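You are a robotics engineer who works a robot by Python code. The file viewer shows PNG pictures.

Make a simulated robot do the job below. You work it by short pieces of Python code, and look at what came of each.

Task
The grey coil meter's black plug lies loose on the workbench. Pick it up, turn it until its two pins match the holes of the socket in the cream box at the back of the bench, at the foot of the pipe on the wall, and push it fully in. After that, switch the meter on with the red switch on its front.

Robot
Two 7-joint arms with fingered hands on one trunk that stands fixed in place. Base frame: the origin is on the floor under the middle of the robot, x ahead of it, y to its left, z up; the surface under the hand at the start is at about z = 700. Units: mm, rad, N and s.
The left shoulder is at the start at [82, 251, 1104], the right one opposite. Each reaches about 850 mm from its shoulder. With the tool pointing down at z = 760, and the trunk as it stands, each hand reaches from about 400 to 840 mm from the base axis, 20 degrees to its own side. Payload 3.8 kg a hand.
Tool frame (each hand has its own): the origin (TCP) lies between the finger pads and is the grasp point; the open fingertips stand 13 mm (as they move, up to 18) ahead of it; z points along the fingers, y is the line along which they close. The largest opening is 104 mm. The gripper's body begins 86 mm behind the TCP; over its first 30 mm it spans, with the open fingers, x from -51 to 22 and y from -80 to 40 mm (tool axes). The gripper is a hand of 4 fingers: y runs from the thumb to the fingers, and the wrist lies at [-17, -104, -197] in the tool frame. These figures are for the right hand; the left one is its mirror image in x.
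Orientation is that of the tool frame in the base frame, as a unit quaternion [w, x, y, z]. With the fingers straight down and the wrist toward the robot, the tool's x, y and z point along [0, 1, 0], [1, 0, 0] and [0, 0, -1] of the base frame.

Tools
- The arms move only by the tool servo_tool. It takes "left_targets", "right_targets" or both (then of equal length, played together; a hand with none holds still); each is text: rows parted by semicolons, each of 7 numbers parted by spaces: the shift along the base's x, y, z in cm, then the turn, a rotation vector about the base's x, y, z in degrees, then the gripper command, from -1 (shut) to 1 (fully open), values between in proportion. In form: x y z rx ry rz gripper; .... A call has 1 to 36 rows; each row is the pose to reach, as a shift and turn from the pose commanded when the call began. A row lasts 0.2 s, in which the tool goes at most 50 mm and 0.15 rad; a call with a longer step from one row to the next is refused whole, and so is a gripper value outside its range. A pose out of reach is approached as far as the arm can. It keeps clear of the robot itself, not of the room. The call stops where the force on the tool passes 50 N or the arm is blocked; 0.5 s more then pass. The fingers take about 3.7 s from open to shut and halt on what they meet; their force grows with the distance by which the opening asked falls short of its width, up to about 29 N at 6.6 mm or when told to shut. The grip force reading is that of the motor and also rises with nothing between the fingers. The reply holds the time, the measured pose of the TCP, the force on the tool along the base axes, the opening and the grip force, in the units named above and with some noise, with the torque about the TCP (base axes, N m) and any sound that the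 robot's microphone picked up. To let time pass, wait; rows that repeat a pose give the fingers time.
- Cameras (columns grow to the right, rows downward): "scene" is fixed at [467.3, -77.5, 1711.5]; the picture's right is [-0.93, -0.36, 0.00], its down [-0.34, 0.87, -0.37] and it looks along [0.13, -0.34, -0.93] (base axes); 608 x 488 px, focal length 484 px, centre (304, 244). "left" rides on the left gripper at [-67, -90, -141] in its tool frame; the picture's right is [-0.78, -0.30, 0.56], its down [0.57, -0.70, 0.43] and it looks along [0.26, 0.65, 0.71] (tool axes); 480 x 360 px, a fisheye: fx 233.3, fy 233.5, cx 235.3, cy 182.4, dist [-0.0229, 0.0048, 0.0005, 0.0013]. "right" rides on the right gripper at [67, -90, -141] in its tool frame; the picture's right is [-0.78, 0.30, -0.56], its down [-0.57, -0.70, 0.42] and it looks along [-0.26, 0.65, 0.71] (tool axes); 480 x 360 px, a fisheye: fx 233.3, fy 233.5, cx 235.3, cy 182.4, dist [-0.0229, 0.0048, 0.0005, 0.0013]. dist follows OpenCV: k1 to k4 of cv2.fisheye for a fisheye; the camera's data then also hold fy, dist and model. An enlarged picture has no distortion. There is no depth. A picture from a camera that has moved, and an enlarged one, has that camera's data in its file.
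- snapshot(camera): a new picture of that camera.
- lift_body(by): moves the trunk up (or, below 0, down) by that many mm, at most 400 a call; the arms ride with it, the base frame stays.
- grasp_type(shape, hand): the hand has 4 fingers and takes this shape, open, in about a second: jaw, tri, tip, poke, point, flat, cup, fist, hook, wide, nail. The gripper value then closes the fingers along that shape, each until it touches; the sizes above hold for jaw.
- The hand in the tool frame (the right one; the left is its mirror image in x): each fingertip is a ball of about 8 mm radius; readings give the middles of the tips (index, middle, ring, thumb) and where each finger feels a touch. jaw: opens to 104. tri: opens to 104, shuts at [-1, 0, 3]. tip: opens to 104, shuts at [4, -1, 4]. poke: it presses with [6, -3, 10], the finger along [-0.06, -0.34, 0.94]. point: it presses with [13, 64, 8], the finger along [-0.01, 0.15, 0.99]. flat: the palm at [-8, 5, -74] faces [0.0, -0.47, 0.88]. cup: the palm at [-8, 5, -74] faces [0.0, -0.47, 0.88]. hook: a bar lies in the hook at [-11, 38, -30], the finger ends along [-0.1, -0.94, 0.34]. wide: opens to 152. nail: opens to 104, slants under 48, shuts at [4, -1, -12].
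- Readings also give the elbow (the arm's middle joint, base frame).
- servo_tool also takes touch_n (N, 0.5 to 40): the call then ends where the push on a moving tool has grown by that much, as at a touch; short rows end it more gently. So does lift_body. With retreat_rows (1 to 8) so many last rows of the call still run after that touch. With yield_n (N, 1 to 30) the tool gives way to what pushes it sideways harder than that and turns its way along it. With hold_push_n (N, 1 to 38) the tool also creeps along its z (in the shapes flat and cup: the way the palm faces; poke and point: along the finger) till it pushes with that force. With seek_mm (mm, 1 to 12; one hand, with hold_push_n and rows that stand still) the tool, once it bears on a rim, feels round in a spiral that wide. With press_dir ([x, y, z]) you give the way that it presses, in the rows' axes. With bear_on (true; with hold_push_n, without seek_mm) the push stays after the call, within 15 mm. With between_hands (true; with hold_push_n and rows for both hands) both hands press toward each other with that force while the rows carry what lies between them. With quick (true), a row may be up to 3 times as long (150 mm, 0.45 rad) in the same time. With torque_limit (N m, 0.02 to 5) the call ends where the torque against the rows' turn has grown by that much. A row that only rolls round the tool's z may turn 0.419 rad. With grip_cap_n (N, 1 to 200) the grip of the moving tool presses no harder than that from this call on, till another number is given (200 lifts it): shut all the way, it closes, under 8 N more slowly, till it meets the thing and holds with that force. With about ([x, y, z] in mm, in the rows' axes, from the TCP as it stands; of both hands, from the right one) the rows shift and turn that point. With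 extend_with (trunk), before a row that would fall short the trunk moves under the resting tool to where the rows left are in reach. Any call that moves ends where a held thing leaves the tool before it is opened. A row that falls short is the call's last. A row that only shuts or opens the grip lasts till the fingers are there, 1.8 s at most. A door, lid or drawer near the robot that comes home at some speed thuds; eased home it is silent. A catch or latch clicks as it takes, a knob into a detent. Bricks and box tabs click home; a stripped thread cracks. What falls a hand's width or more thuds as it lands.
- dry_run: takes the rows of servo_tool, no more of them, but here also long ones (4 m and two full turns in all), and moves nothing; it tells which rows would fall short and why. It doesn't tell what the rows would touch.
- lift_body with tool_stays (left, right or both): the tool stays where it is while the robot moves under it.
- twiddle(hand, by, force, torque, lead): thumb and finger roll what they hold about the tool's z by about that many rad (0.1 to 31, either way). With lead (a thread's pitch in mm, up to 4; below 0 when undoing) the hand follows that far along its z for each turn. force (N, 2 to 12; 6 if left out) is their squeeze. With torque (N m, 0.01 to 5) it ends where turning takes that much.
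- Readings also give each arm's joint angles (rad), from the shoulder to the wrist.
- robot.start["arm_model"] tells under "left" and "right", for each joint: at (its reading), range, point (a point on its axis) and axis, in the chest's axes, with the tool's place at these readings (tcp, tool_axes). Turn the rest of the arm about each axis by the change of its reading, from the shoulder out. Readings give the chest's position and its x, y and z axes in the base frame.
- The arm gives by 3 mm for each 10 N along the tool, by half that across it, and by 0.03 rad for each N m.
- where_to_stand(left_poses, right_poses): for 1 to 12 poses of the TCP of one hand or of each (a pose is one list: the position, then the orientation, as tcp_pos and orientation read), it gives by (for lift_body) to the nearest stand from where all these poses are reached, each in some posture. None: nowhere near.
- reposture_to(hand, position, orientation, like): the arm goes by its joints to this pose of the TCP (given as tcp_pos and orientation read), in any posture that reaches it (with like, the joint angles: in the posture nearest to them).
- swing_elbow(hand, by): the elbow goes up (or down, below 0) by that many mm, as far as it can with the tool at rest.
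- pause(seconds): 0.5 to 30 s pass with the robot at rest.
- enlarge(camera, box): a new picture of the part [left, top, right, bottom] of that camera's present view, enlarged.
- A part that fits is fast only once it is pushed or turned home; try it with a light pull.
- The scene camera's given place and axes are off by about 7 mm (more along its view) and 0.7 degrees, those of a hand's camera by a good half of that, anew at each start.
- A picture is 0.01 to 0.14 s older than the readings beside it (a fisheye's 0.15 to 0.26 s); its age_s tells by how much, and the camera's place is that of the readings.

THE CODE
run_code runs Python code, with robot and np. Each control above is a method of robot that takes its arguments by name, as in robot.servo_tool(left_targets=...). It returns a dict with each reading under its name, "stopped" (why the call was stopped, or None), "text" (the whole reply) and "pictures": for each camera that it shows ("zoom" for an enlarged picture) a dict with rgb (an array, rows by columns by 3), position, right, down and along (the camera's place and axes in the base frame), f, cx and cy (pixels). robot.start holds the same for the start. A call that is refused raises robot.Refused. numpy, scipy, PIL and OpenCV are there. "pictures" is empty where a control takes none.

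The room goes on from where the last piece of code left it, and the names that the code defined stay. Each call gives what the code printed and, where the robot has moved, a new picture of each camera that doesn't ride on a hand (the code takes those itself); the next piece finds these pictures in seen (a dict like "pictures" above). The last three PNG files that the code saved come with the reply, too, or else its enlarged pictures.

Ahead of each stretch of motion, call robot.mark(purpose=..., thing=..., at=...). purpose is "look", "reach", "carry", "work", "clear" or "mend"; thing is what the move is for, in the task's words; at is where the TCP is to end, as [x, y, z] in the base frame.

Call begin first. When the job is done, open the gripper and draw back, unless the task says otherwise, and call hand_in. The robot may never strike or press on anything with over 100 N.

Request:
begin()

```text
The code runs in /workdir/runs/start0.
t: 0.0
left_tcp_pos: [498.2, -21.6, 1138.7]
left_orientation: [-0.001, 0.707, 0.707, 0.0]
left_wrist_force: [0.9, 0.2, 0.7]
left_torque: [0.01, -0.02, 0.02]
left_opening: 103.9
left_gripper_force: 0.2
left_shape: jaw
left_fingertips: [[-11.7, 59.1, 3.1], [10.6, 59.6, 3.9], [35.2, 59.5, 0.0], [0.7, -59.6, 1.4]]
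left_joint angles: [1.972, 0.099, -1.082, 1.669, 1.159, -2.018, 1.37]
left_elbow: [397.3, 254.8, 1192.3]
right_tcp_pos: [394.0, -384.1, 1075.4]
right_orientation: [-0.001, 0.707, 0.707, -0.001]
right_wrist_force: [-1.1, -0.9, -0.6]
right_torque: [0.02, 0.0, 0.03]
right_opening: 103.5
right_gripper_force: 0.0
right_shape: jaw
right_fingertips: [[12.5, 58.8, 3.1], [-11.1, 59.7, 4.2], [-36.0, 59.1, 0.5], [-0.6, -59.7, 0.9]]
right_joint angles: [0.764, 2.124, -0.223, 2.318, 1.838, -1.011, 0.621]
right_elbow: [11.6, -526.6, 1252.9]
trunk travel left (down, up): [-257.0, 499.0]
chest position: [68.1, 0.1, 1109.5]
chest axes: [[0.9853, -0.0001, -0.1711], [0.0, 1.0, -0.0007], [0.1711, 0.0007, 0.9853]]
at 0 s; pictures: scene
```

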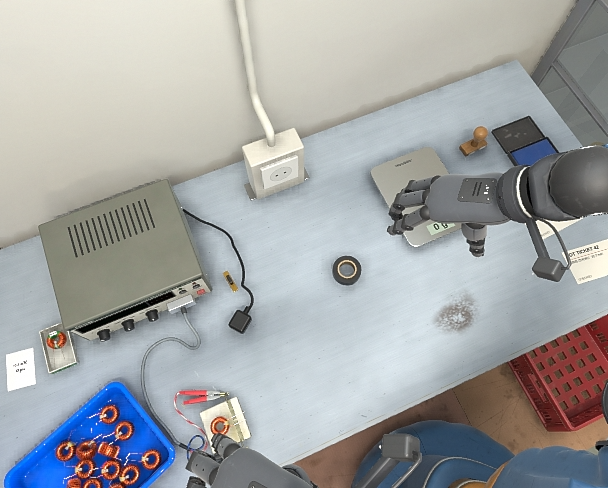

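```python
import numpy as np, cv2
from PIL import Image
print(robot.start.keys())
for k,v in robot.start.items():
    if k not in('pictures','text'): print(k,v)
p=robot.start['pictures']['scene']; print({k:v for k,v in p.items() if k!='rgb'})
z1=robot.enlarge(camera='scene',box=[200,270,280,350])
z2=robot.enlarge(camera='scene',box=[230,115,320,205])
z3=robot.enlarge(camera='scene',box=[140,250,230,340])
print({k:v for k,v in z1['pictures']['zoom'].items() if k!='rgb'}, z1['pictures']['zoom']['rgb'].shape)
```

```text
dict_keys(['stopped', 'text', 't', 'left_tcp_pos', 'left_orientation', 'left_wrist_force', 'left_torque', 'left_opening', 'left_gripper_force', 'left_shape', 'left_fingertips', 'left_joint angles', 'left_elbow', 'right_tcp_pos', 'right_orientation', 'right_wrist_force', 'right_torque', 'right_opening', 'right_gripper_force', 'right_shape', 'right_fingertips', 'right_joint angles', 'right_elbow', 'trunk travel left (down, up)', 'chest position', 'chest axes', 'pictures', 'arm_model'])
stopped None
t 0.0
left_tcp_pos [498.2, -21.6, 1138.7]
left_orientation [-0.001, 0.707, 0.707, 0.0]
left_wrist_force [0.9, 0.2, 0.7]
left_torque [0.01, -0.02, 0.02]
left_opening 103.9
left_gripper_force 0.2
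left_shape jaw
left_fingertips [[-11.7, 59.1, 3.1], [10.6, 59.6, 3.9], [35.2, 59.5, 0.0], [0.7, -59.6, 1.4]]
left_joint angles [1.972, 0.099, -1.082, 1.669, 1.159, -2.018, 1.37]
left_elbow [397.3, 254.8, 1192.3]
right_tcp_pos [394.0, -384.1, 1075.4]
right_orientation [-0.001, 0.707, 0.707, -0.001]
right_wrist_force [-1.1, -0.9, -0.6]
right_torque [0.02, 0.0, 0.03]
right_opening 103.5
right_gripper_force 0.0
right_shape jaw
right_fingertips [[12.5, 58.8, 3.1], [-11.1, 59.7, 4.2], [-36.0, 59.1, 0.5], [-0.6, -59.7, 0.9]]
right_joint angles [0.764, 2.124, -0.223, 2.318, 1.838, -1.011, 0.621]
right_elbow [11.6, -526.6, 1252.9]
trunk travel left (down, up) [-257.0, 499.0]
chest position [68.1, 0.1, 1109.5]
chest axes [[0.9853, -0.0001, -0.1711], [0.0, 1.0, -0.0007], [0.1711, 0.0007, 0.9853]]
arm_model {'left': {'at': [1.9717, 0.09948, -1.08158, 1.66836, 1.15838, -2.01778, 1.36991], 'range': [[-1.15192, 2.96706], [-0.40143, 2.56563], [-2.56563, 2.56563], [0.03491, 2.51327], [-2.86234, 2.86234], [-2.00713, 2.00713], [-3.00197, 3.00197]], 'point': [[15.2, 180.9, -3.1], [15.2, 249.9, -3.0], [103.6, 259.5, 35.0], [306.9, 255.9, 137.4], [315.1, 172.1, 190.8], [275.9, -6.8, 276.9], [316.2, -6.8, 239.4]], 'axis': [[0.0001, -1.0, -0.0007], [-0.3946, -0.0007, 0.9189], [-0.9143, -0.0992, -0.3927], [0.3912, -0.4671, -0.7929], [0.1934, 0.8841, -0.4254], [-0.6674, -0.1993, -0.7175], [-0.732, -0.001, 0.6813]], 'slides': [False, False, False, False, False, False, False], 'tcp': [413.1, -23.4, 101.6], 'tool_axes': [[-0.0006, 1.0, 0.0009], [0.9846, 0.0004, 0.1747], [0.1747, 0.001, -0.9846]]}, 'right': {'at': [0.76463, 2.12337, -0.22253, 2.31832, 1.83713, -1.01089, 0.62151], 'range': [[-1.15192, 2.96706], [-0.40143, 2.56563], [-2.56563, 2.56563], [0.03491, 2.51327], [-2.86234, 2.86234], [-2.00713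, 2.00713], [-3.00197, 3.00197]], 'point': [[15.2, -182.4, -3.3], [15.2, -251.4, -3.4], [-20.1, -333.8, 33.1], [-77.9, -529.4, 134.1], [12.6, -503.2, 166.8], [186.2, -403.2, 195.7], [226.5, -403.2, 158.2]], 'axis': [[0.0001, -1.0, -0.0007], [-0.7183, 0.0004, -0.6958], [-0.3651, -0.8515, 0.3764], [-0.4191, 0.5114, 0.7502], [0.8579, 0.4937, 0.1427], [0.3972, -0.8132, 0.4254], [0.7319, 0.001, -0.6814]], 'slides': [False, False, False, False, False, False, False], 'tcp': [323.3, -386.2, 20.4], 'tool_axes': [[-0.0006, 1.0, 0.0009], [0.9847, 0.0004, 0.1745], [0.1745, 0.001, -0.9847]]}}
{'position': array([ 467.3,  -77.5, 1711.5]), 'right': array([-0.9321, -0.3623,  0.    ]), 'down': array([-0.3369,  0.8667, -0.3678]), 'along': array([ 0.1333, -0.3428, -0.9299]), 'f': 484.2, 'cx': 304.0, 'cy': 244.0, 'age_s': 0.084}
{'position': array([ 467.3,  -77.5, 1711.5]), 'right': array([-0.9321, -0.3623,  0.    ]), 'down': array([-0.3369,  0.8667, -0.3678]), 'along': array([ 0.1333, -0.3428, -0.9299]), 'f': 2953.7, 'cx': 694.4, 'cy': -158.6, 'age_s': 0.084} (488, 608, 3)
at 0 s; pictures: 002_zoom.png, 003_zoom.png, 004_zoom.png
```

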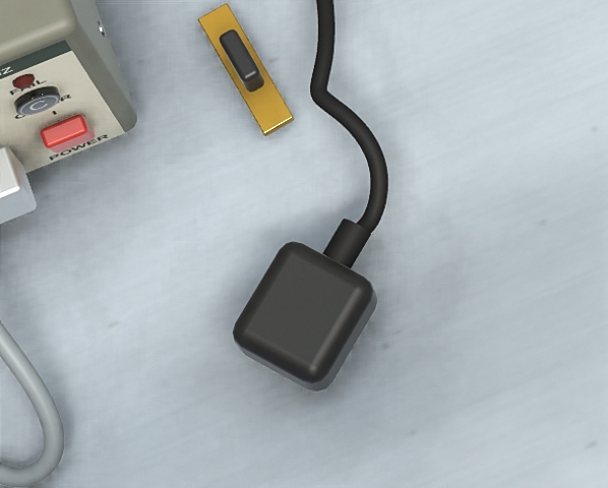

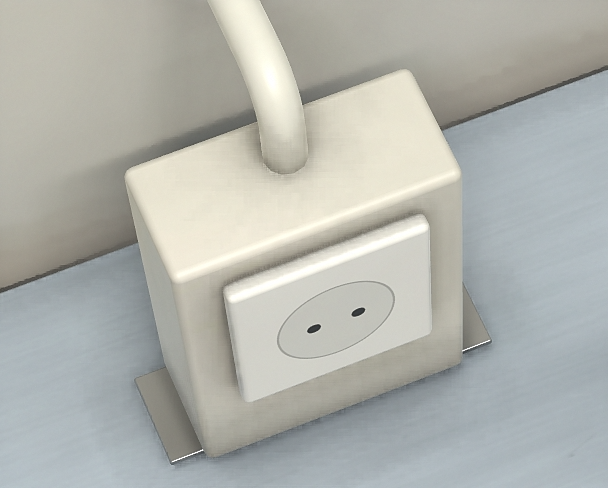

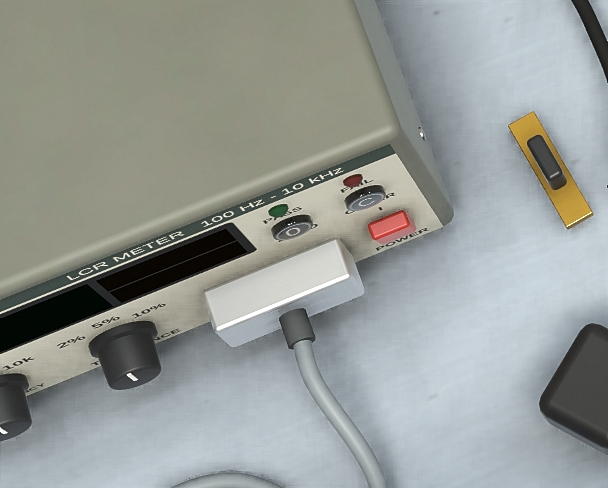

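```python
def ray(p,u,v):
    if 'dist' in p and p.get('model','')!='' and p.get('dist') is not None:
        K=np.array([[p['f'],0,p['cx']],[0,p.get('fy',p['f']),p['cy']],[0,0,1.]])
        xy=cv2.fisheye.undistortPoints(np.array([[[u,v]]],float),K,np.array(p['dist'],float))[0,0]
    else:
        xy=np.array([(u-p['cx'])/p['f'],(v-p['cy'])/p['f']])
    d=np.array(p['along'])+xy[0]*np.array(p['right'])+xy[1]*np.array(p['down'])
    return np.array(p['position'],float),d/np.linalg.norm(d)
def hit(p,u,v,z,ax=2):
    o,d=ray(p,u,v); return o+d*(z-o[ax])/d[ax]
np.set_printoptions(precision=2,suppress=True,linewidth=150)
S=robot.start['pictures']['scene']
Z1=z1['pictures']['zoom'];Z2=z2['pictures']['zoom'];Z3=z3['pictures']['zoom']
for n,(u,v) in dict(plug=(240,321),tape=(347,270),backL=(0,250),backR=(517,60),frontA=(300,459),frontB=(607,315),meterFR=(212,291),meterFL=(75,340)).items():
    print(n,hit(S,u,v,700))
for n,(u,v) in dict(boxFL=(207,457),boxFR=(462,362),flL=(171,463),flR=(493,341),flLB=(136,378)).items():
    print(n,hit(Z2,u,v,700))
l=robot.snapshot(camera='left');r=robot.snapshot(camera='right')
L0=l['pictures']['left'];R0=r['pictures']['right']
print({k:v for k,v in L0.items() if k!='rgb'})
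print({k:v for k,v in R0.items() if k!='rgb'})
Image.fromarray(L0['rgb']).resize((960,720),Image.LANCZOS).save('l.png');Image.fromarray(R0['rgb']).resize((960,720),Image.LANCZOS).save('r.png')
Image.fromarray(S['rgb']).resize((1216,976),Image.LANCZOS).save('s.png')
```

```text
plug [ 674.97 -238.26  700.  ]
tape [ 501.85 -427.33  700.  ]
backL [1240.53 -190.72  700.  ]
backR [  276.93 -1141.99   700.  ]
frontA [459.35 -35.83 700.  ]
frontB [ -46.13 -532.37  700.  ]
meterFR [ 758.2  -276.36  700.  ]
meterFL [979.03 -77.11 700.  ]
boxFL [ 754.81 -515.29  700.  ]
boxFR [ 669.37 -598.16  700.  ]
flL [ 768.09 -507.05  700.  ]
flR [ 660.49 -612.79  700.  ]
flLB [ 798.81 -539.38  700.  ]
{'position': array([ 407.4,  -87.9, 1280.1]), 'right': array([-0.3 , -0.78, -0.56]), 'down': array([-0.7 ,  0.57, -0.42]), 'along': array([ 0.65,  0.26, -0.71]), 'f': 233.3, 'cx': 235.3, 'cy': 182.4, 'fy': 233.5, 'dist': array([-0.02,  0.  ,  0.  ,  0.  ]), 'model': 'fisheye', 'age_s': 0.229}
{'position': array([ 305. , -317.5, 1217.3]), 'right': array([ 0.3 , -0.78,  0.56]), 'down': array([-0.7 , -0.57, -0.42]), 'along': array([ 0.65, -0.27, -0.71]), 'f': 233.3, 'cx': 235.3, 'cy': 182.4, 'fy': 233.5, 'dist': array([-0.02,  0.  ,  0.  ,  0.  ]), 'model': 'fisheye', 'age_s': 0.21}
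at 0 s; pictures: l.png, r.png, s.png
```

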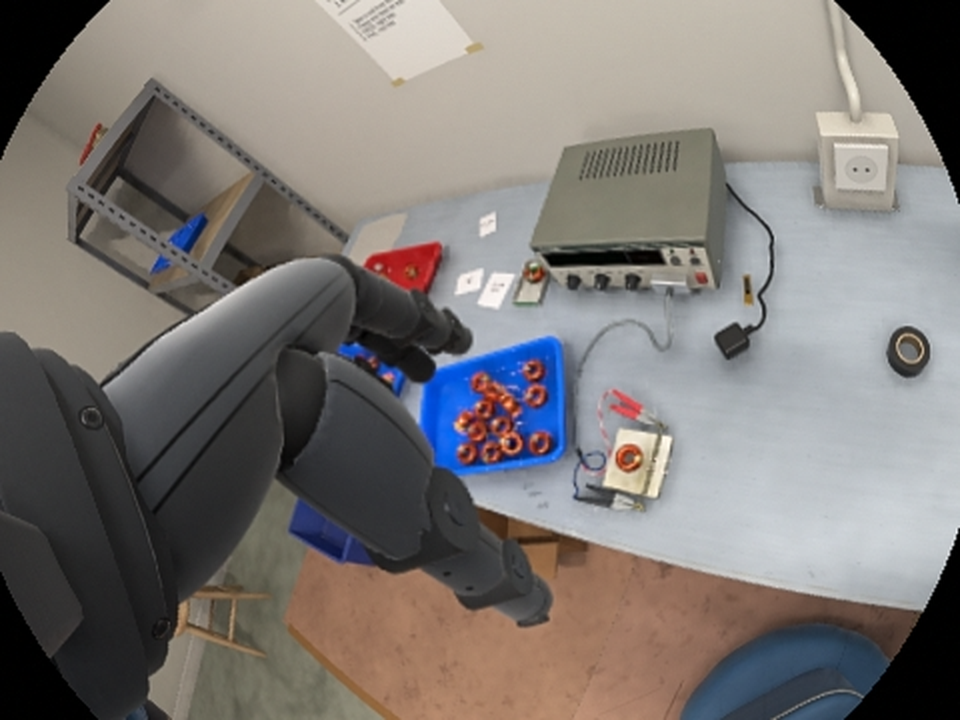

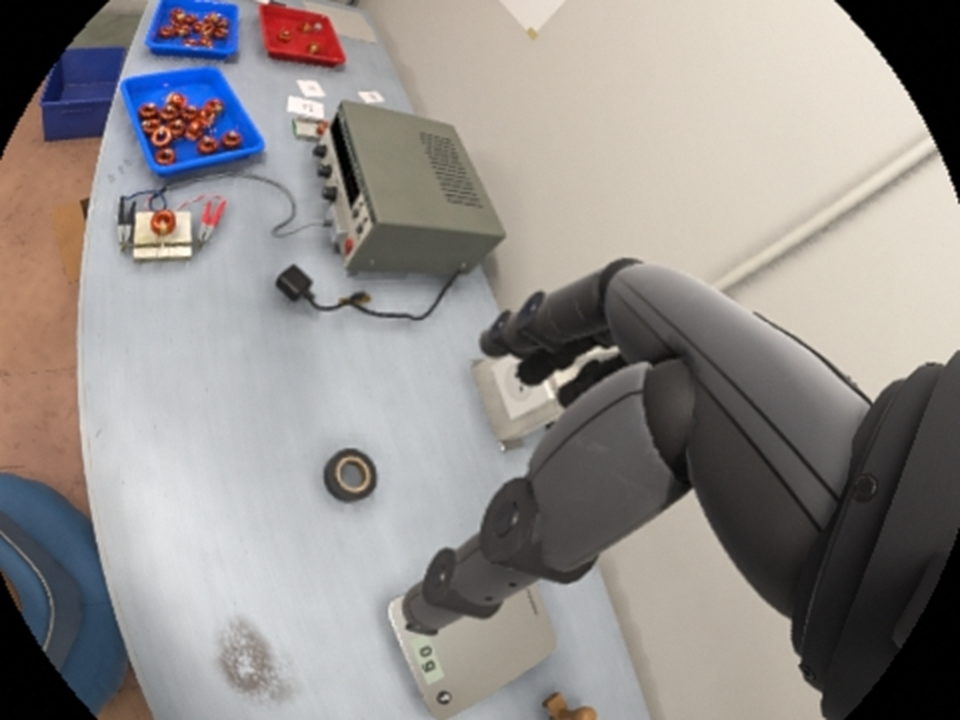

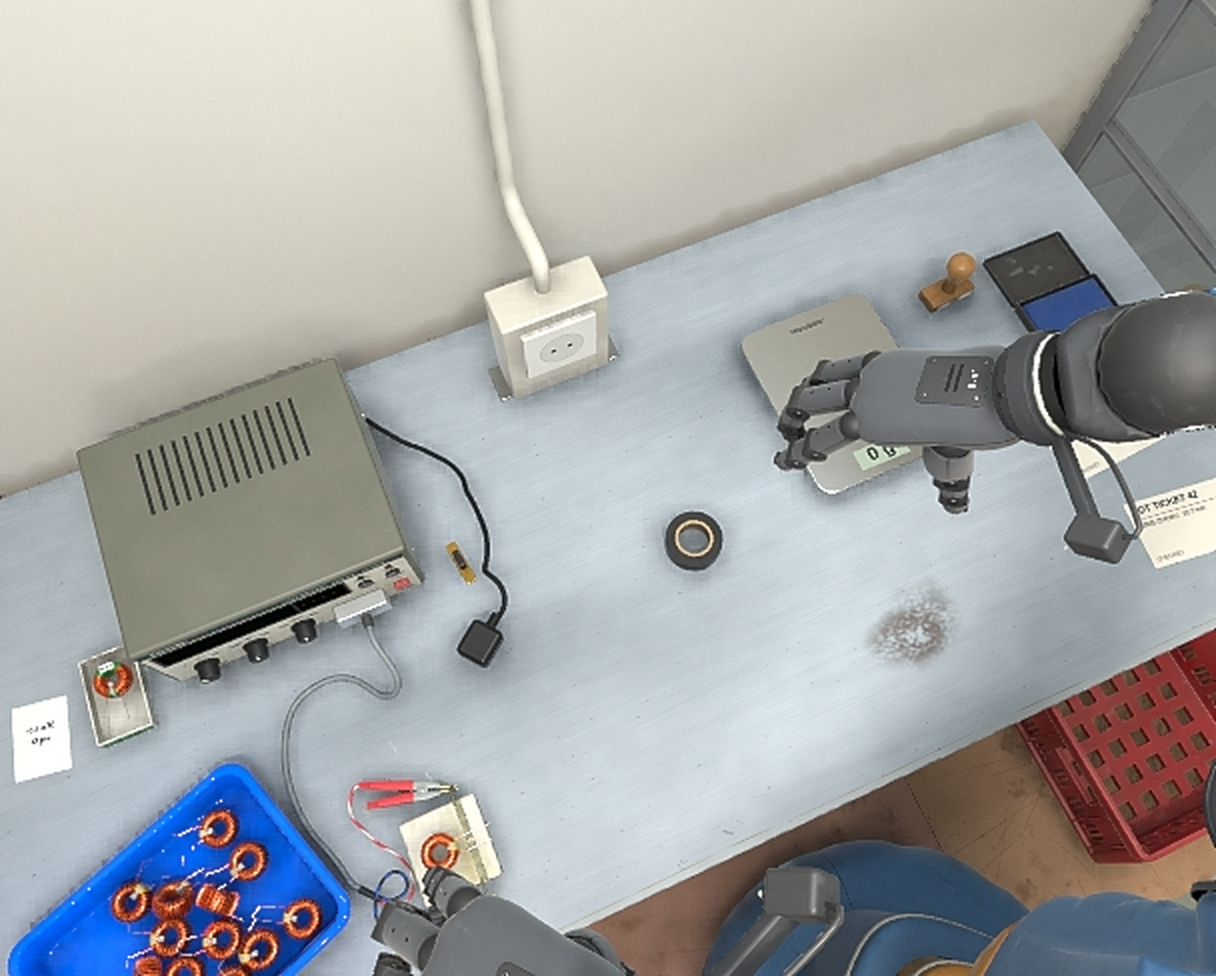

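```python
LZ1=robot.enlarge(camera='left',box=[345,148,393,190])['pictures']['zoom']
RZ1=robot.enlarge(camera='right',box=[125,122,173,164])['pictures']['zoom']
LZ2=robot.enlarge(camera='left',box=[398,48,462,112])['pictures']['zoom']
for p in (LZ1,RZ1,LZ2): print({k:v for k,v in p.items() if k!='rgb'},p['rgb'].shape)
```

```text
{'position': array([ 407.4,  -87.9, 1280.1]), 'right': array([-0.3 , -0.78, -0.56]), 'down': array([-0.7 ,  0.57, -0.42]), 'along': array([ 0.65,  0.26, -0.71]), 'f': 1549.3, 'cx': -792.3, 'cy': 348.3, 'age_s': 0.229} (480, 480, 3)
{'position': array([ 305. , -317.5, 1217.3]), 'right': array([ 0.3 , -0.78,  0.56]), 'down': array([-0.7 , -0.57, -0.42]), 'along': array([ 0.65, -0.27, -0.71]), 'f': 1790.7, 'cx': 959.3, 'cy': 571.8, 'age_s': 0.21} (480, 480, 3)
{'position': array([ 407.4,  -87.9, 1280.1]), 'right': array([-0.3 , -0.78, -0.56]), 'down': array([-0.7 ,  0.57, -0.42]), 'along': array([ 0.65,  0.26, -0.71]), 'f': 272.6, 'cx': -104.8, 'cy': 584.4, 'age_s': 0.229} (480, 480, 3)
at 0 s; pictures: 007_zoom.png, 008_zoom.png, 009_zoom.png
```

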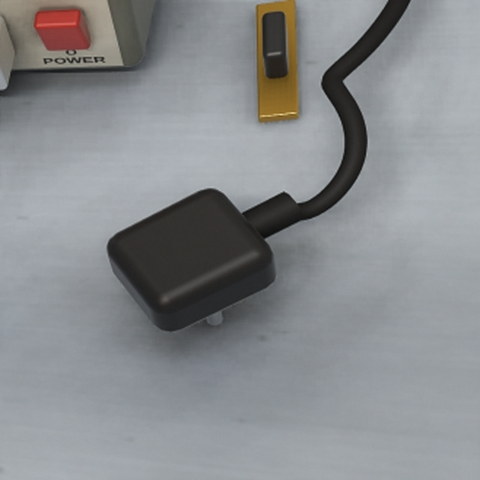

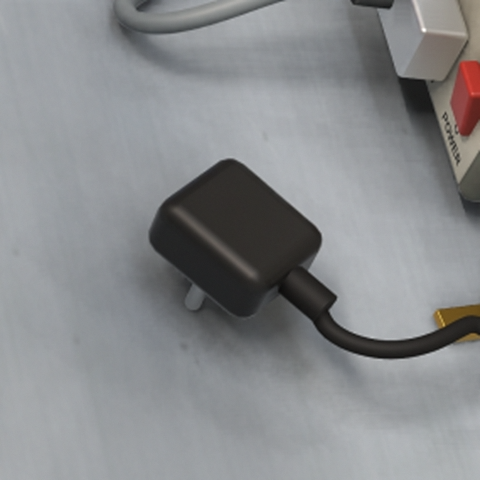

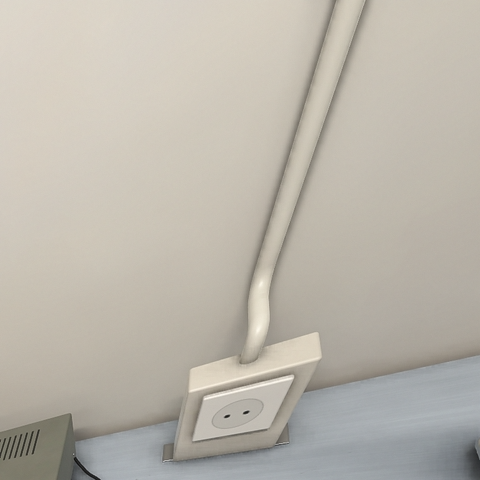

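```python
def tri(obs):
    A=np.zeros((3,3));b=np.zeros(3);R=[]
    for p,u,v in obs:
        o,d=ray(p,u,v);M=np.eye(3)-np.outer(d,d);A+=M;b+=M@o;R.append((o,M))
    X=np.linalg.solve(A,b);return X,np.array([np.linalg.norm(M@(X-o)) for o,M in R])
def proj(p,X):
    X=np.atleast_2d(X)-np.array(p['position']);c=np.stack([X@p['right'],X@p['down'],X@p['along']],1)
    if p.get('model')=='fisheye':
        r=np.hypot(c[:,0],c[:,1]);th=np.arctan2(r,c[:,2]);k=p['dist']
        td=th*(1+k[0]*th**2+k[1]*th**4+k[2]*th**6+k[3]*th**8)
        return np.stack([p['cx']+p['f']*td*c[:,0]/r,p['cy']+p['fy']*td*c[:,1]/r],1)
    return np.stack([p['cx']+p['f']*c[:,0]/c[:,2],p['cy']+p['f']*c[:,1]/c[:,2]],1)
print('relief end',tri([(Z1,357,228),(LZ1,293,206),(RZ1,326,308)]))
print('relief base',tri([(Z1,338,262),(LZ1,252,227),(RZ1,288,279)]))
print('pin',tri([(LZ1,214,321),(RZ1,192,304)]))
print('yellow',tri([(Z1,264,134),(LZ1,260,119),(RZ1,436,311)]),tri([(Z1,293,119),(LZ1,299,116)]))
LZ2=robot.enlarge(camera='left',box=[415,69,447,99])['pictures']['zoom']
LZ3=robot.enlarge(camera='left',box=[324,115,364,151])['pictures']['zoom']
RZ3=robot.enlarge(camera='right',box=[160,100,196,140])['pictures']['zoom']
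```

```text
relief end (array([ 664.3 , -261.99,  740.6 ]), array([3.47, 5.66, 4.8 ]))
relief base (array([ 665.13, -248.52,  741.27]), array([3.5 , 5.45, 4.11]))
pin (array([ 666.31, -226.52,  698.42]), array([4.27, 4.27]))
yellow (array([ 714.08, -286.69,  709.83]), array([3.42, 5.89, 4.72])) (array([ 707.83, -295.82,  702.08]), array([3.98, 3.98]))
at 0 s; pictures: 010_zoom.png, 011_zoom.png, 012_zoom.png
```

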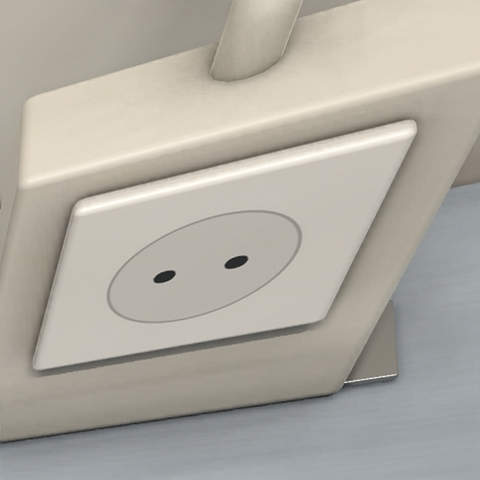

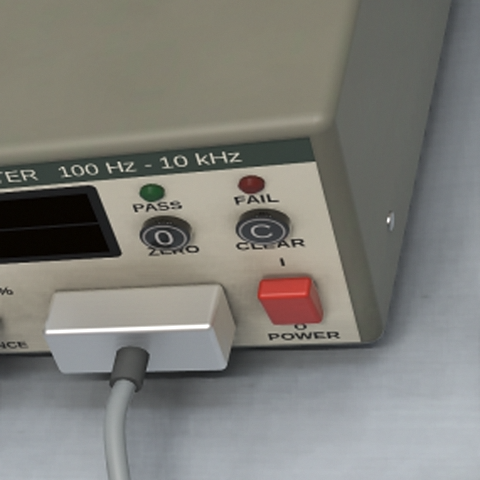

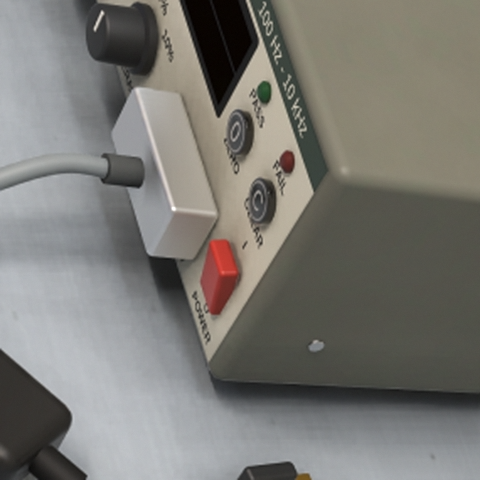

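```python
def zoom_at(cam,base,X,half):
    u,v=proj(base,np.array(X,float))[0]
    return robot.enlarge(camera=cam,box=[int(round(u-half)),int(round(v-half)),int(round(u+half)),int(round(v+half))])['pictures']['zoom']
def side(ps,name):
    h=max(p['rgb'].shape[0] for p in ps)
    im=np.concatenate([np.pad(p['rgb'],((0,h-p['rgb'].shape[0]),(0,0),(0,0))) for p in ps],1);Image.fromarray(im).save(name)
Xf=hit(S,215,412,705)
F=[zoom_at('scene',S,Xf,40),zoom_at('left',L0,Xf,32),zoom_at('right',R0,Xf,28)]
side(F,'f.png')
Xv=hit(S,112,228,805)
V=[zoom_at('scene',S,Xv,45),zoom_at('left',L0,Xv,30),zoom_at('right',R0,Xv,25)]
side(V,'v.png')
Xt=hit(S,347,270,715)
T=[zoom_at('scene',S,Xt,40),zoom_at('left',L0,Xt,16),zoom_at('right',R0,Xt,25)]
side(T,'t.png')
```

```text
at 0 s; pictures: f.png, v.png, t.png
```

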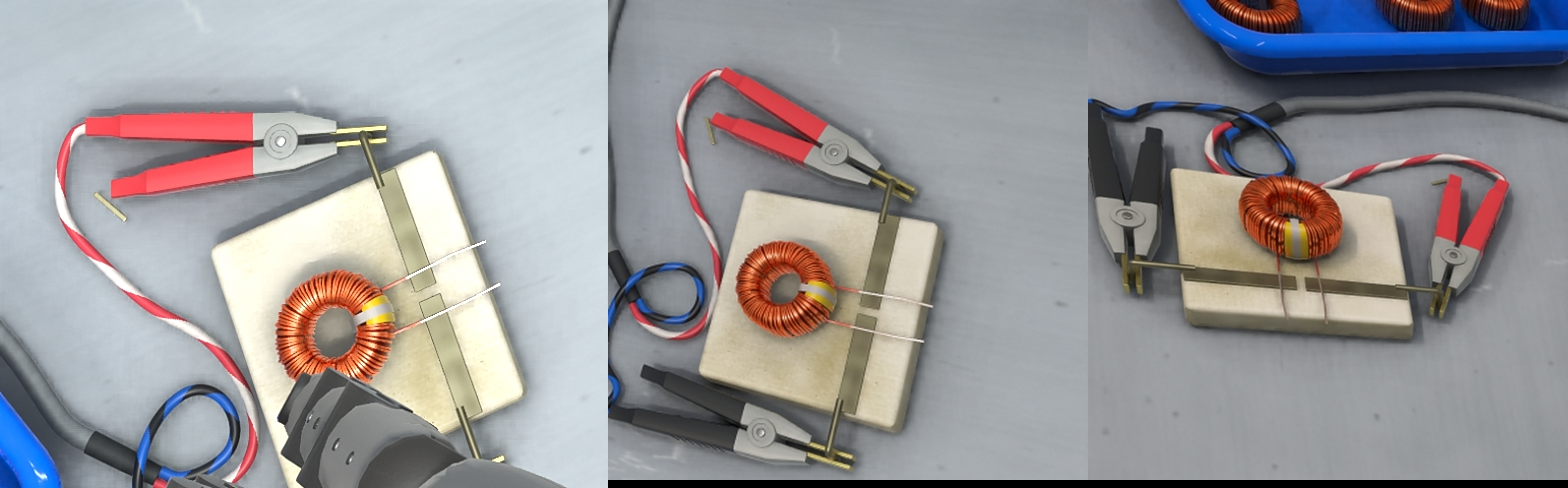

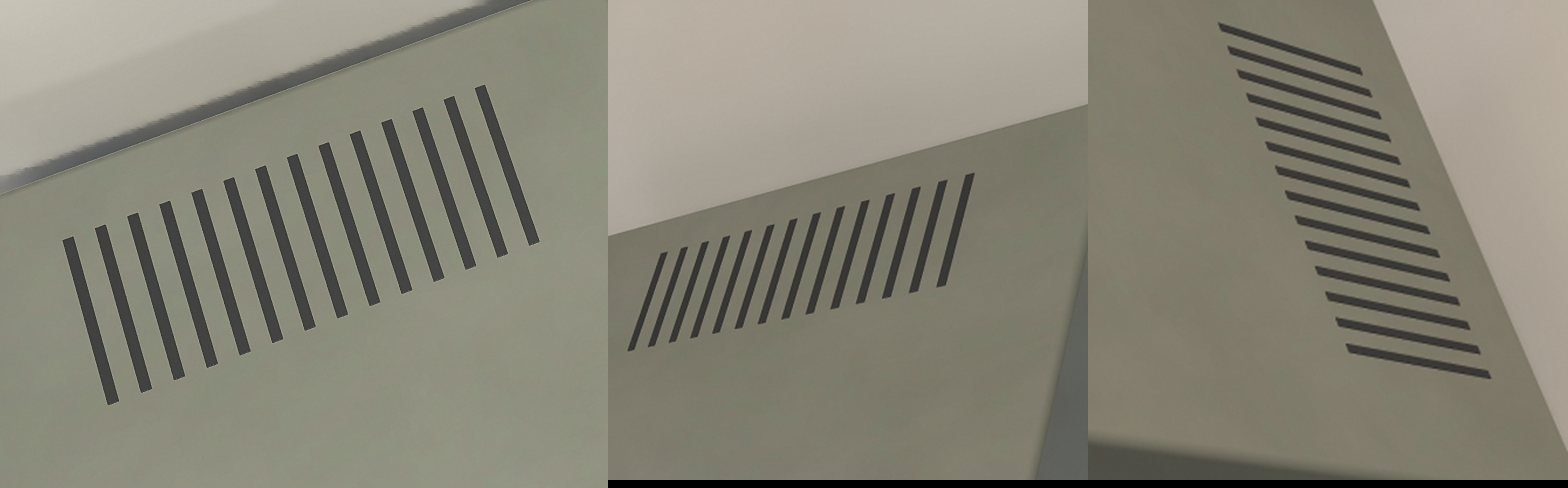

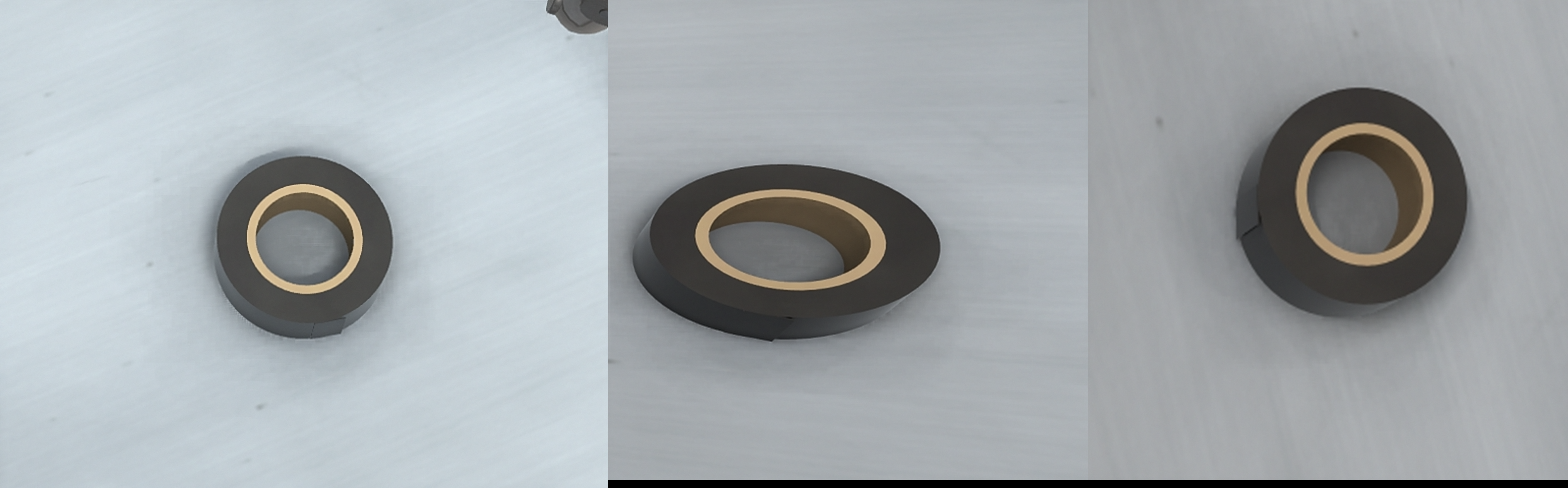

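```python
from scipy.optimize import least_squares
from scipy.spatial.transform import Rotation as Rot
def tag(p,cam,view): p['cam']=cam;p['view']=view;return p
for p in (S,Z1,Z2,Z3,F[0],V[0],T[0]): tag(p,'scene','s')
for p in (L0,LZ1,LZ2,LZ3,F[1],V[1],T[1]): tag(p,'left','l0')
for p in (R0,RZ1,RZ3,F[2],V[2],T[2]): tag(p,'right','r0')
def three(P,a,b,c): return [(P[0],*a),(P[1],b[0]-608,b[1]),(P[2],c[0]-1088,c[1])]
OBS=dict(
 gled=[(Z3,279,211),(LZ3,151,191),(RZ3,264,91)],
 rled=[(Z3,352,180),(LZ3,251,184),(RZ3,287,160)],
 screw=[(Z3,422,133),(LZ3,391,220),(RZ3,317,346)],
 C=[(Z3,365,201),(LZ3,262,231),(RZ3,258,201)],
 O=[(Z3,294,231),(LZ3,164,237),(RZ3,236,133)],
 I=[(Z3,381,208),(LZ3,283,262),(RZ3,245,245)],
 hL=[(Z2,314,328),(LZ2,164.5,276.5)],hR=[(Z2,358,312),(LZ2,236,262)],
 flR=[(Z2,493,341),(LZ2,398,375)],
 rivet=three(F,(281,141),(835,152),(1452,255)),
 w1=three(F,(486,241),(933,306),(1326,323)),w2=three(F,(500,284),(924,341),(1286,319)),
 vLB=three(V,(68,238),(664,253),(1359,71)),vLF=three(V,(113,404),(631,350),(1219,27)),
 vRB=three(V,(480,86),(970,174),(1489,374)),vRF=three(V,(534,244),(941,286),(1347,348)),
 tape=three(T,(305,239),(790,239.5),(1364.5,194)),
 yL=[(Z1,264,134),(LZ1,260,119),(RZ1,436,311)],yR=[(Z1,293,119),(LZ1,299,116)],
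 pin=[(LZ1,214,320),(RZ1,192.5,303)],
)
CAL={c:np.zeros(6) for c in('scene','left','right')};VW={}
def corr(p,cal=None,vw=None):
    cal=CAL if cal is None else cal; vw=VW if vw is None else vw
    c=cal[p['cam']]+vw.get(p['view'],0)
    M=np.stack([p['right'],p['down'],p['along']],1);U,_,Vt=np.linalg.svd(M);M=U@Vt
    q=dict(p);q['position']=np.array(p['position'])+M@c[:3];M2=M@Rot.from_rotvec(c[3:]).as_matrix()
    q['right'],q['down'],q['along']=M2.T;return q
def BA(extra=None,verbose=True):
    global CAL,VW,PT
    names=list(OBS);views=sorted({o[0]['view'] for n in names for o in OBS[n]}-{'s'})
    X0=[tri(OBS[n])[0] for n in names]
    cams=['scene','left','right']
    def unpack(x):
        cal={c:x[6*i:6*i+6] for i,c in enumerate(cams)};k=18
        vw={v:x[k+6*i:k+6*i+6] for i,v in enumerate(views)};k+=6*len(views)
        return cal,vw,{n:x[k+3*i:k+3*i+3] for i,n in enumerate(names)}
    loc={}
    for n in names:
        for j,(p,u,v) in enumerate(OBS[n]):
            o,d=ray(p,u,v);M=np.stack([p['right'],p['down'],p['along']],1);dd=np.linalg.solve(M,d);loc[n,j]=dd/np.linalg.norm(dd)
    def res(x,show=False):
        cal,vw,P=unpack(x);r=[];cache={}
        for n in names:
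            e=[]
            for j,(p,u,v) in enumerate(OBS[n]):
                if id(p) not in cache:
                    q=corr(p,cal,vw);cache[id(p)]=(q['position'],np.stack([q['right'],q['down'],q['along']],1))
                o,M=cache[id(p)];d=M@loc[n,j];w=P[n]-o;er=np.cross(d,w);r+=list(er/(0.15+np.linalg.norm(w)*0.0004));e.append(np.linalg.norm(er))
            if show: print(n,P[n],np.array(e))
        r+=list(cal['scene']/np.array([4,4,7,.007,.007,.007]))
        for c in('left','right'): r+=list(cal[c]/np.array([2.3,2.3,3.5,.004,.004,.004]))
        for v in views: r+=list(vw[v]/np.array([.3,.3,.3,.001,.001,.001]))
        if extra: r+=list(extra(P,cal,vw))
        return np.array(r)
    x0=np.concatenate([np.zeros(18+6*len(views))]+X0)
    s=least_squares(res,x0,x_scale='jac',loss='soft_l1',f_scale=2);CAL,VW,PT=unpack(s.x)
    cov=np.linalg.inv(s.jac.T@s.jac);sd=unpack(np.sqrt(np.diag(cov)))
    if verbose:
        res(s.x,True)
        for c in cams: print(c,CAL[c][:3],np.degrees(CAL[c][3:]),'sd',sd[0][c][:3],np.degrees(sd[0][c][3:]))
        for v in views: print(v,VW[v][:3],np.degrees(VW[v][3:]))
        print('sd hL',sd[2]['hL'],'cost',s.cost)
BA()
print(np.linalg.norm(PT['hL']-PT['hR']),PT['vLF']-PT['vRF'],PT['vRB']-PT['vRF'])
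```

```text
gled [ 792.15 -233.97  805.84] [0.33 0.31 0.16]
rled [ 772.67 -253.76  805.43] [0.24 0.11 0.07]
screw [ 777.49 -293.65  741.07] [0.05 0.04 0.05]
C [ 771.74 -252.54  784.21] [0.17 0.14 0.08]
O [ 791.15 -232.73  784.64] [0.38 0.3  0.16]
I [ 771.52 -255.99  764.62] [0.19 0.21 0.16]
hL [ 717.07 -538.43  796.32] [0.06 0.03]
hR [ 703.38 -551.38  796.76] [0.06 0.04]
flR [ 666.59 -606.78  705.68] [0.15 0.09]
rivet [668.58 -77.78 715.56] [0.31 0.25 0.31]
w1 [594.57 -74.2  719.34] [0.19 0.06 0.05]
w2 [585.09 -64.11 719.66] [0.16 0.13 0.07]
vLB [1048.97 -262.74  828.29] [0.34 0.06 0.3 ]
vLF [ 999.62 -213.37  828.35] [0.43 0.19 0.1 ]
vRB [ 938.29 -373.31  828.56] [0.2  0.13 0.01]
vRF [ 889.06 -323.74  828.26] [0.18 0.12 0.09]
tape [ 507.3  -419.72  720.99] [0.39 0.17 0.23]
yL [ 718.31 -287.48  704.35] [0.23 0.28 0.17]
yR [ 711.47 -296.78  702.87] [0.37 0.2 ]
pin [ 663.16 -227.59  703.14] [0.3  0.29]
scene [-3.55  0.39  0.77] [ 0.02 -0.17 -0.23] sd [3.4  3.05 5.  ] [0.2  0.23 0.18]
left [ 0.37 -1.07 -3.69] [ 0.37 -0.03  0.11] sd [1.93 1.87 2.71] [0.21 0.18 0.17]
right [-1.51  0.51  0.35] [-0.05 -0.16 -0.2 ] sd [1.97 2.11 2.54] [0.2  0.2  0.18]
l0 [ 0.01 -0.02 -0.02] [ 0.02 -0.    0.01]
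r0 [-0.02  0.01  0.  ] [-0.   -0.01 -0.01]
sd hL [5.52 5.05 7.47] cost 8.746162739285152
18.8528514152591 [110.57 110.36   0.1 ] [ 49.23 -49.57   0.3 ]
at 0 s; pictures: none, as the robot has not moved
```

```python
def plug_contour(p,seed,thr,excl):
    g=cv2.GaussianBlur(p['rgb'].astype(np.float32).mean(2),(0,0),0.8)
    m=(g<thr).astype(np.uint8)
    m=cv2.morphologyEx(m,cv2.MORPH_CLOSE,np.ones((5,5),np.uint8))
    cs,_=cv2.findContours(m,cv2.RETR_EXTERNAL,cv2.CHAIN_APPROX_NONE)
    c=[c for c in cs if cv2.pointPolygonTest(c,seed,False)>0][0][:,0].astype(float)
    return np.array([q for q in c if not excl(*q)])
def show(p,name,box,scale=3,pts=(),gamma=0.6):
    im=(255*(p['rgb']/255.)**gamma).astype(np.uint8)[box[1]:box[3],box[0]:box[2]]
    im=cv2.resize(im,None,fx=scale,fy=scale,interpolation=cv2.INTER_CUBIC)
    for P,col in pts:
        for u,v in P: cv2.circle(im,(int((u-box[0]+.5)*scale),int((v-box[1]+.5)*scale)),1,col,-1)
    if name: Image.fromarray(im).save(name)
    return im
ims=[show(Z1,None,(215,205,405,400)),show(LZ1,None,(100,165,310,360)),show(RZ1,None,(140,145,350,340))]
Image.fromarray(np.concatenate(ims,1)).save('p.png')
```

```text
at 0 s; pictures: p.png
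```

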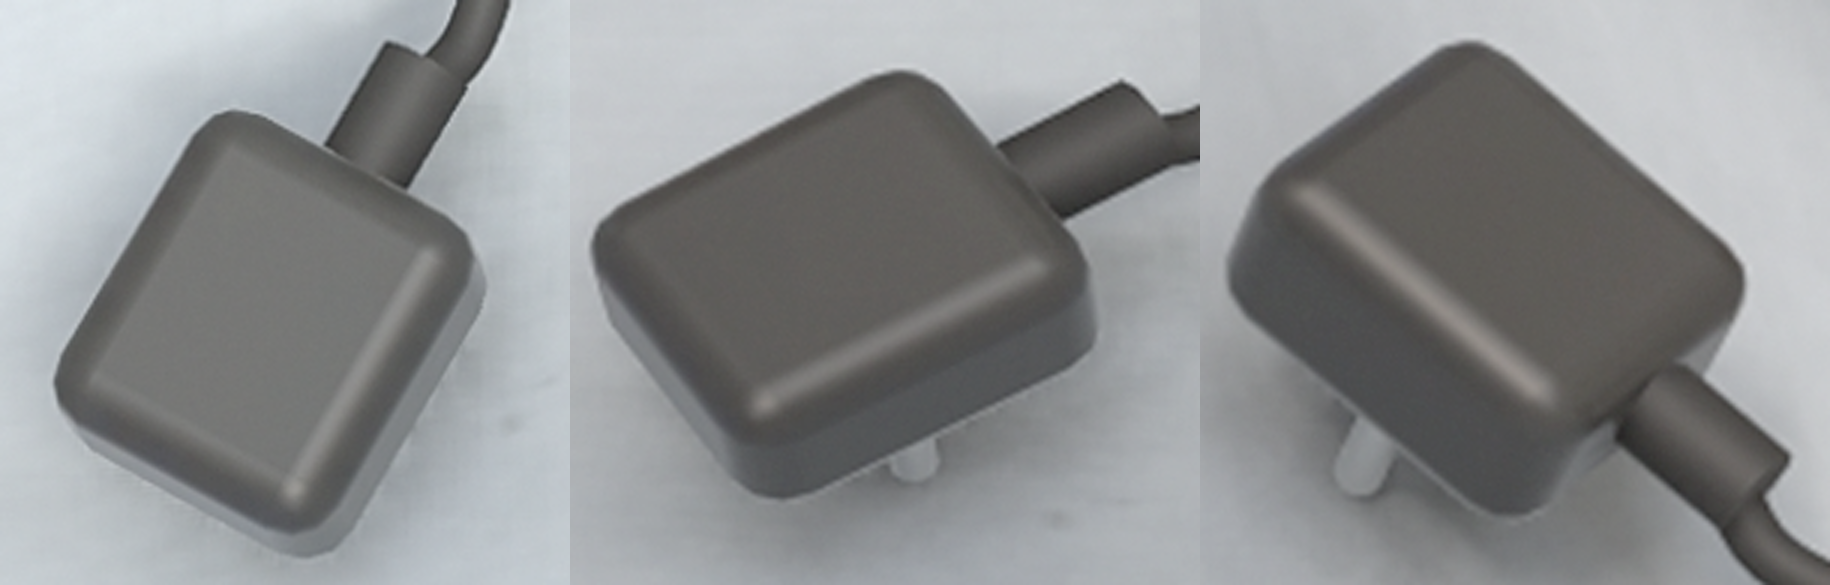

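```python
def un(P,off,box,s=3): return np.array([[(u-off)/s+box[0]-.5,v/s+box[1]-.5] for u,v in P])
SIL=[(Z1,un([(232,110),(270,116),(310,137),(430,200),(468,232),(486,285),(480,315),(420,420),(350,535),(305,557),(270,550),(180,500),(90,448),(57,400),(55,375),(70,343),(130,240),(195,132)],0,(215,205))),
(LZ1,un([(900,69),(935,80),(985,130),(1075,238),(1090,275),(1098,325),(1080,358),(1000,401),(850,478),(785,498),(745,485),(680,410),(610,325),(592,255),(600,222),(630,198),(750,134),(860,78)],570,(100,165))),
(RZ1,un([(1470,41),(1505,54),(1600,132),(1720,236),(1745,285),(1735,325),(1545,503),(1510,518),(1475,507),(1320,375),(1240,300),(1228,260),(1245,205),(1275,165),(1350,108),(1435,50)],1200,(140,145)))]
from scipy.spatial import ConvexHull
k=np.arange(600)+.5;ph=np.arccos(1-2*k/600);th=np.pi*(1+5**.5)*k
SPH=np.stack([np.sin(ph)*np.cos(th),np.sin(ph)*np.sin(th),np.cos(ph)],1)
def boxpts(h,r): return np.sign(SPH)*(np.array(h)-r)+r*SPH
def sil_res(q,P,c,R,h,r):
    # min signed distance of each pixel ray to the rounded box
    out=[]
    for u,v in P:
        o,d=ray(q,u,v);o=R.T@(o-c);d=R.T@d;t=-o@d+np.linspace(-35,35,701)
        w=np.abs(o+t[:,None]*d)-(np.array(h)-r)
        out.append((np.linalg.norm(np.maximum(w,0),axis=1)+np.minimum(w.max(1),0)-r).min())
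    return out
Rdown=np.array([[0,1,0],[1,0,0],[0,0,-1.]]).T
def fitplug(SIL,x0):
    Q=[(corr(p),P) for p,P in SIL]
    f=lambda x:np.concatenate([sil_res(q,P,x[:3],Rot.from_rotvec(x[3:6]).as_matrix()@Rdown,x[6:9],x[9]) for q,P in Q])
    s=least_squares(f,x0,diff_step=None,x_scale=[1,1,1,.05,.05,.05,1,1,1,1]);print('rms',np.sqrt(np.mean(s.fun**2)));return s.x
xp=fitplug(SIL,[668,-228,735,0,0,0,21,18,11,6])
Rp=Rot.from_rotvec(xp[3:6]).as_matrix()@Rdown;cp=xp[:3]
np.set_printoptions(precision=3)
print(xp);print(Rp.T)
print('pin',Rp.T@(PT['pin']-cp))
def ctri(obs): return tri([(corr(p),u,v) for p,u,v in obs])
for o in ([(Z1,357,227),(LZ1,293,202),(RZ1,326,308)],[(Z1,337,261),(LZ1,252,226),(RZ1,288,279)]):
    X,e=ctri(o);print(X,e,Rp.T@(X-cp))
print('kink',ctri([(Z1,318,95),(LZ1,332,78)]))
print('cord at meter',ctri([(S,184,210),(L0,364,92),(R0,231,135)]))
```

```text
rms 0.1972000215711373
[ 672.322 -228.95   733.354    0.003   -0.011   -0.117   20.166   18.215   12.043    6.978]
[[ 0.117  0.993  0.004]
 [ 0.993 -0.117  0.011]
 [ 0.012  0.002 -1.   ]]
pin [ 0.174 -9.603 30.108]
[ 668.194 -262.882  736.023] [0.329 0.506 0.267] [-34.173  -0.115  -2.792]
[ 669.32  -249.187  735.615] [0.421 0.143 0.554] [-20.441  -0.597  -2.341]
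kink (array([ 698.855, -300.268,  736.904]), array([0.387, 0.387]))
cord at meter (array([ 891.755, -413.492,  735.984]), array([1.069, 1.648, 1.937]))
at 0 s; pictures: none, as the robot has not moved
```

```python
def Q(R): x,y,z,w=Rot.from_matrix(R).as_quat();return [float(w),float(x),float(y),float(z)]
def Rq(q): return Rot.from_quat([q[1],q[2],q[3],q[0]]).as_matrix()
n_in=np.array([1,-1,0])/2**.5; up=np.array([0,0,1.]); a_left=np.array([1,1,0])/2**.5
Rins=np.stack([up,np.cross(n_in,up),n_in],1)
Rg=Rot.from_rotvec([0,0,-0.117]).as_matrix()@Rdown
H=(PT['hL']+PT['hR'])/2
Pg=cp+[0,0,11];Pi=H-23*n_in
pose=lambda P,R:[float(a) for a in P]+Q(R)
for name,ps in dict(grasp=[pose(Pg,Rg)],ins=[pose(Pi,Rins)],all=[pose(Pg,Rg),pose(Pi+10*n_in,Rins),pose(Pi-50*n_in,Rins)]).items():
    print(name,robot.where_to_stand(right_poses=ps)['text'])
CP=np.array(robot.start['right_tcp_pos']);CR=Rq(robot.start['right_orientation'])
def rows(L,P0=None,R0_=None):
    P0=CP if P0 is None else P0;R0_=CR if R0_ is None else R0_
    return '; '.join(' '.join('%.3f'%a for a in list((P-P0)/10)+list(np.degrees(Rot.from_matrix(R@R0_.T).as_rotvec()))+[g]) for P,R,g in L)
print(np.degrees(Rot.from_matrix(Rins@Rg.T).as_rotvec()))
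d=robot.dry_run(right_targets=rows([(Pg+[0,0,70],Rg,1),(Pg,Rg,1),(Pg+[0,0,50],Rg,1),(Pi-50*n_in,Rins,1),(Pi+5*n_in,Rins,1)]));print(d)
```

```text
grasp by: -100.0
ins by: -200.0
all by: -200.0
[  35.13  -101.174  -96.382]
{'stopped': None, 'text': 'right hand would fall short: row 4, 5 (row 4: joint 7 at its end (1 is at the shoulder); short by 30.0 mm and 0.279 rad; the last pose is in reach with the trunk moved by -100.0 mm; with extend_with the robot looks for a place from which the rows are in reach)\nright fingertips at the last pose, as now bent (base frame): [[657.0, -578.0, 808.0], [657.0, -579.0, 785.0], [655.0, -575.0, 761.0], [740.0, -492.0, 795.0]]', 'right hand would fall short': 'row 4, 5 (row 4: joint 7 at its end (1 is at the shoulder); short by 30.0 mm and 0.279 rad; the last pose is in reach with the trunk moved by -100.0 mm; with extend_with the robot looks for a place from which the rows are in reach)', 'right fingertips at the last pose, as now bent (base frame)': [[657.0, -578.0, 808.0], [657.0, -579.0, 785.0], [655.0, -575.0, 761.0], [740.0, -492.0, 795.0]], 'pictures': {}}
at 0 s; pictures: scene
```

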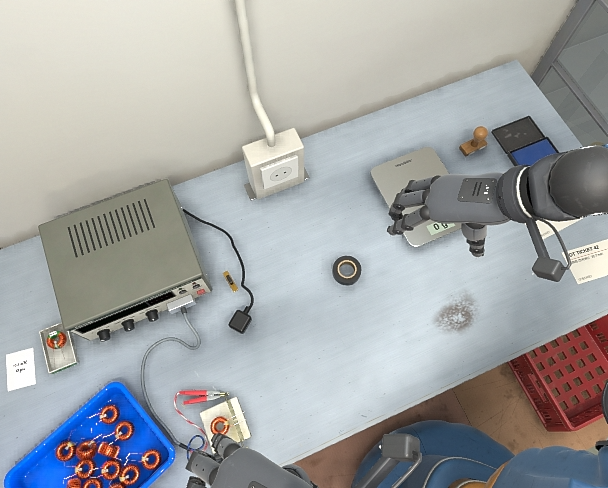

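```python
AM=robot.start['arm_model']
def fk(q,chestP,chestR,hand='right'):
    m=AM[hand];R=np.eye(3);t=np.zeros(3);pts=[]
    for i in range(7):
        a=np.array(m['axis'][i]);p=np.array(m['point'][i]);pts.append(R@p+t)
        Ri=Rot.from_rotvec(a/np.linalg.norm(a)*(q[i]-m['at'][i])).as_matrix()
        t=R@(p-Ri@p)+t;R=R@Ri
    P=R@np.array(m['tcp'])+t;Rt=R@np.array(m['tool_axes']).T
    return chestR@P+chestP,chestR@Rt,np.array(pts)@chestR.T+chestP
chP=np.array(robot.start['chest position']);chR=np.array(robot.start['chest axes']).T
q0=np.array(robot.start['right_joint angles'])
print(fk(q0,chP,chR))
def ik(P,R,q0,chP,chR,hand='right',w=0.5):
    lo,hi=np.array(AM[hand]['range']).T
    def f(q):
        p,r,_=fk(q,chP,chR,hand);return np.concatenate([p-P,300*Rot.from_matrix(r@R.T).as_rotvec(),w*(q-q0)])
    s=least_squares(f,np.clip(q0,lo+1e-3,hi-1e-3),bounds=(lo,hi));return s.x,np.linalg.norm(s.fun[:6])
def slerp(A,B,t): return Rot.from_rotvec(t*Rot.from_matrix(B@A.T).as_rotvec()).as_matrix()@A
def simpath(W,q,chP,chR,hand='right'):
    P,R,_=fk(q,chP,chR,hand)
    for P1,R1 in W:
        em=0
        for t in np.linspace(0,1,11)[1:]:
            q,e=ik(P+(P1-P)*t,slerp(R,R1,t),q,chP,chR,hand);em=max(e,em)
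        pts=fk(q,chP,chR,hand)[2];print(P1.round(),q.round(2),'err',round(em,1),'elbow',pts[3].round(),'wrist',pts[5].round());P,R=P1,R1
    return q
for dz in(-100,-150,-200):
    print(dz);simpath([(Pg+[0,0,70],Rg),(Pg,Rg),(Pg+[0,0,50],Rg),(Pi-50*n_in,Rins),(Pi,Rins)],q0,chP+[0,0,dz],chR)
```

```text
(array([ 389.991, -386.266, 1074.316]), array([[ 0.   ,  1.   ,  0.002],
       [ 1.   , -0.   ,  0.   ],
       [ 0.   ,  0.002, -1.   ]]), array([[  82.512, -182.304, 1103.775],
       [  82.495, -251.304, 1103.725],
       [  53.956, -333.643, 1145.847],
       [  14.291, -529.102, 1255.504],
       [ 109.091, -502.961, 1272.131],
       [ 285.165, -403.103, 1270.652],
       [ 318.395, -403.143, 1226.762]]))
-100
[ 672. -229.  814.] [-0.95  2.57  0.89  1.55  1.33 -0.86  1.24] err 0.0 elbow [ 345. -408. 1111.] wrist [ 567. -233. 1011.]
[ 672. -229.  744.] [-1.11  2.57  0.91  1.53  1.15 -0.81  1.35] err 0.0 elbow [ 359. -407. 1068.] wrist [ 567. -233.  941.]
[ 672. -229.  794.] [-1.02  2.55  0.94  1.55  1.25 -0.87  1.26] err 0.0 elbow [ 349. -412. 1092.] wrist [ 567. -233.  991.]
[ 659. -493.  797.] [-1.15  2.32  1.08  1.47  0.5  -1.83  3.  ] err 215.2 elbow [ 318. -469. 1050.] wrist [ 574. -335.  974.]
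[ 694. -529.  797.] [-1.15  2.57  0.88  0.98  0.81 -1.56  3.  ] err 214.4 elbow [ 361. -408. 1056.] wrist [ 646. -362.  977.]
-150
[ 672. -229.  814.] [-0.86  2.57  0.91  1.53  1.44 -0.91  1.14] err 0.0 elbow [ 335. -407. 1084.] wrist [ 567. -233. 1011.]
[ 672. -229.  744.] [-0.99  2.57  0.89  1.55  1.28 -0.84  1.27] err 0.0 elbow [ 349. -408. 1050.] wrist [ 567. -233.  941.]
[ 672. -229.  794.] [-0.91  2.55  0.93  1.54  1.38 -0.91  1.18] err 0.0 elbow [ 339. -410. 1071.] wrist [ 567. -233.  991.]
[ 659. -493.  797.] [-1.15  2.32  1.15  1.5   0.43 -1.91  3.  ] err 184.2 elbow [ 318. -469. 1002.] wrist [ 572. -322.  943.]
[ 694. -529.  797.] [-1.15  2.44  1.07  1.19  0.56 -1.72  3.  ] err 183.6 elbow [ 340. -440. 1005.] wrist [ 620. -352.  946.]
-200
[ 672. -229.  814.] [-0.8   2.57  0.96  1.49  1.54 -0.99  1.04] err 0.0 elbow [ 326. -407. 1050.] wrist [ 567. -233. 1011.]
[ 672. -229.  744.] [-0.9   2.56  0.9   1.54  1.4  -0.89  1.18] err 0.0 elbow [ 339. -408. 1025.] wrist [ 567. -233.  941.]
[ 672. -229.  794.] [-0.83  2.56  0.94  1.51  1.5  -0.96  1.08] err 0.0 elbow [ 329. -408. 1043.] wrist [ 567. -233.  991.]
[ 659. -493.  797.] [-1.15  2.33  1.21  1.5   0.36 -1.98  3.  ] err 152.4 elbow [ 320. -465.  954.] wrist [ 573. -310.  912.]
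[ 694. -529.  797.] [-1.15  2.42  1.16  1.23  0.45 -1.8   3.  ] err 151.9 elbow [ 337. -444.  957.] wrist [ 615. -342.  916.]
at 0 s; pictures: none, as the robot has not moved
```

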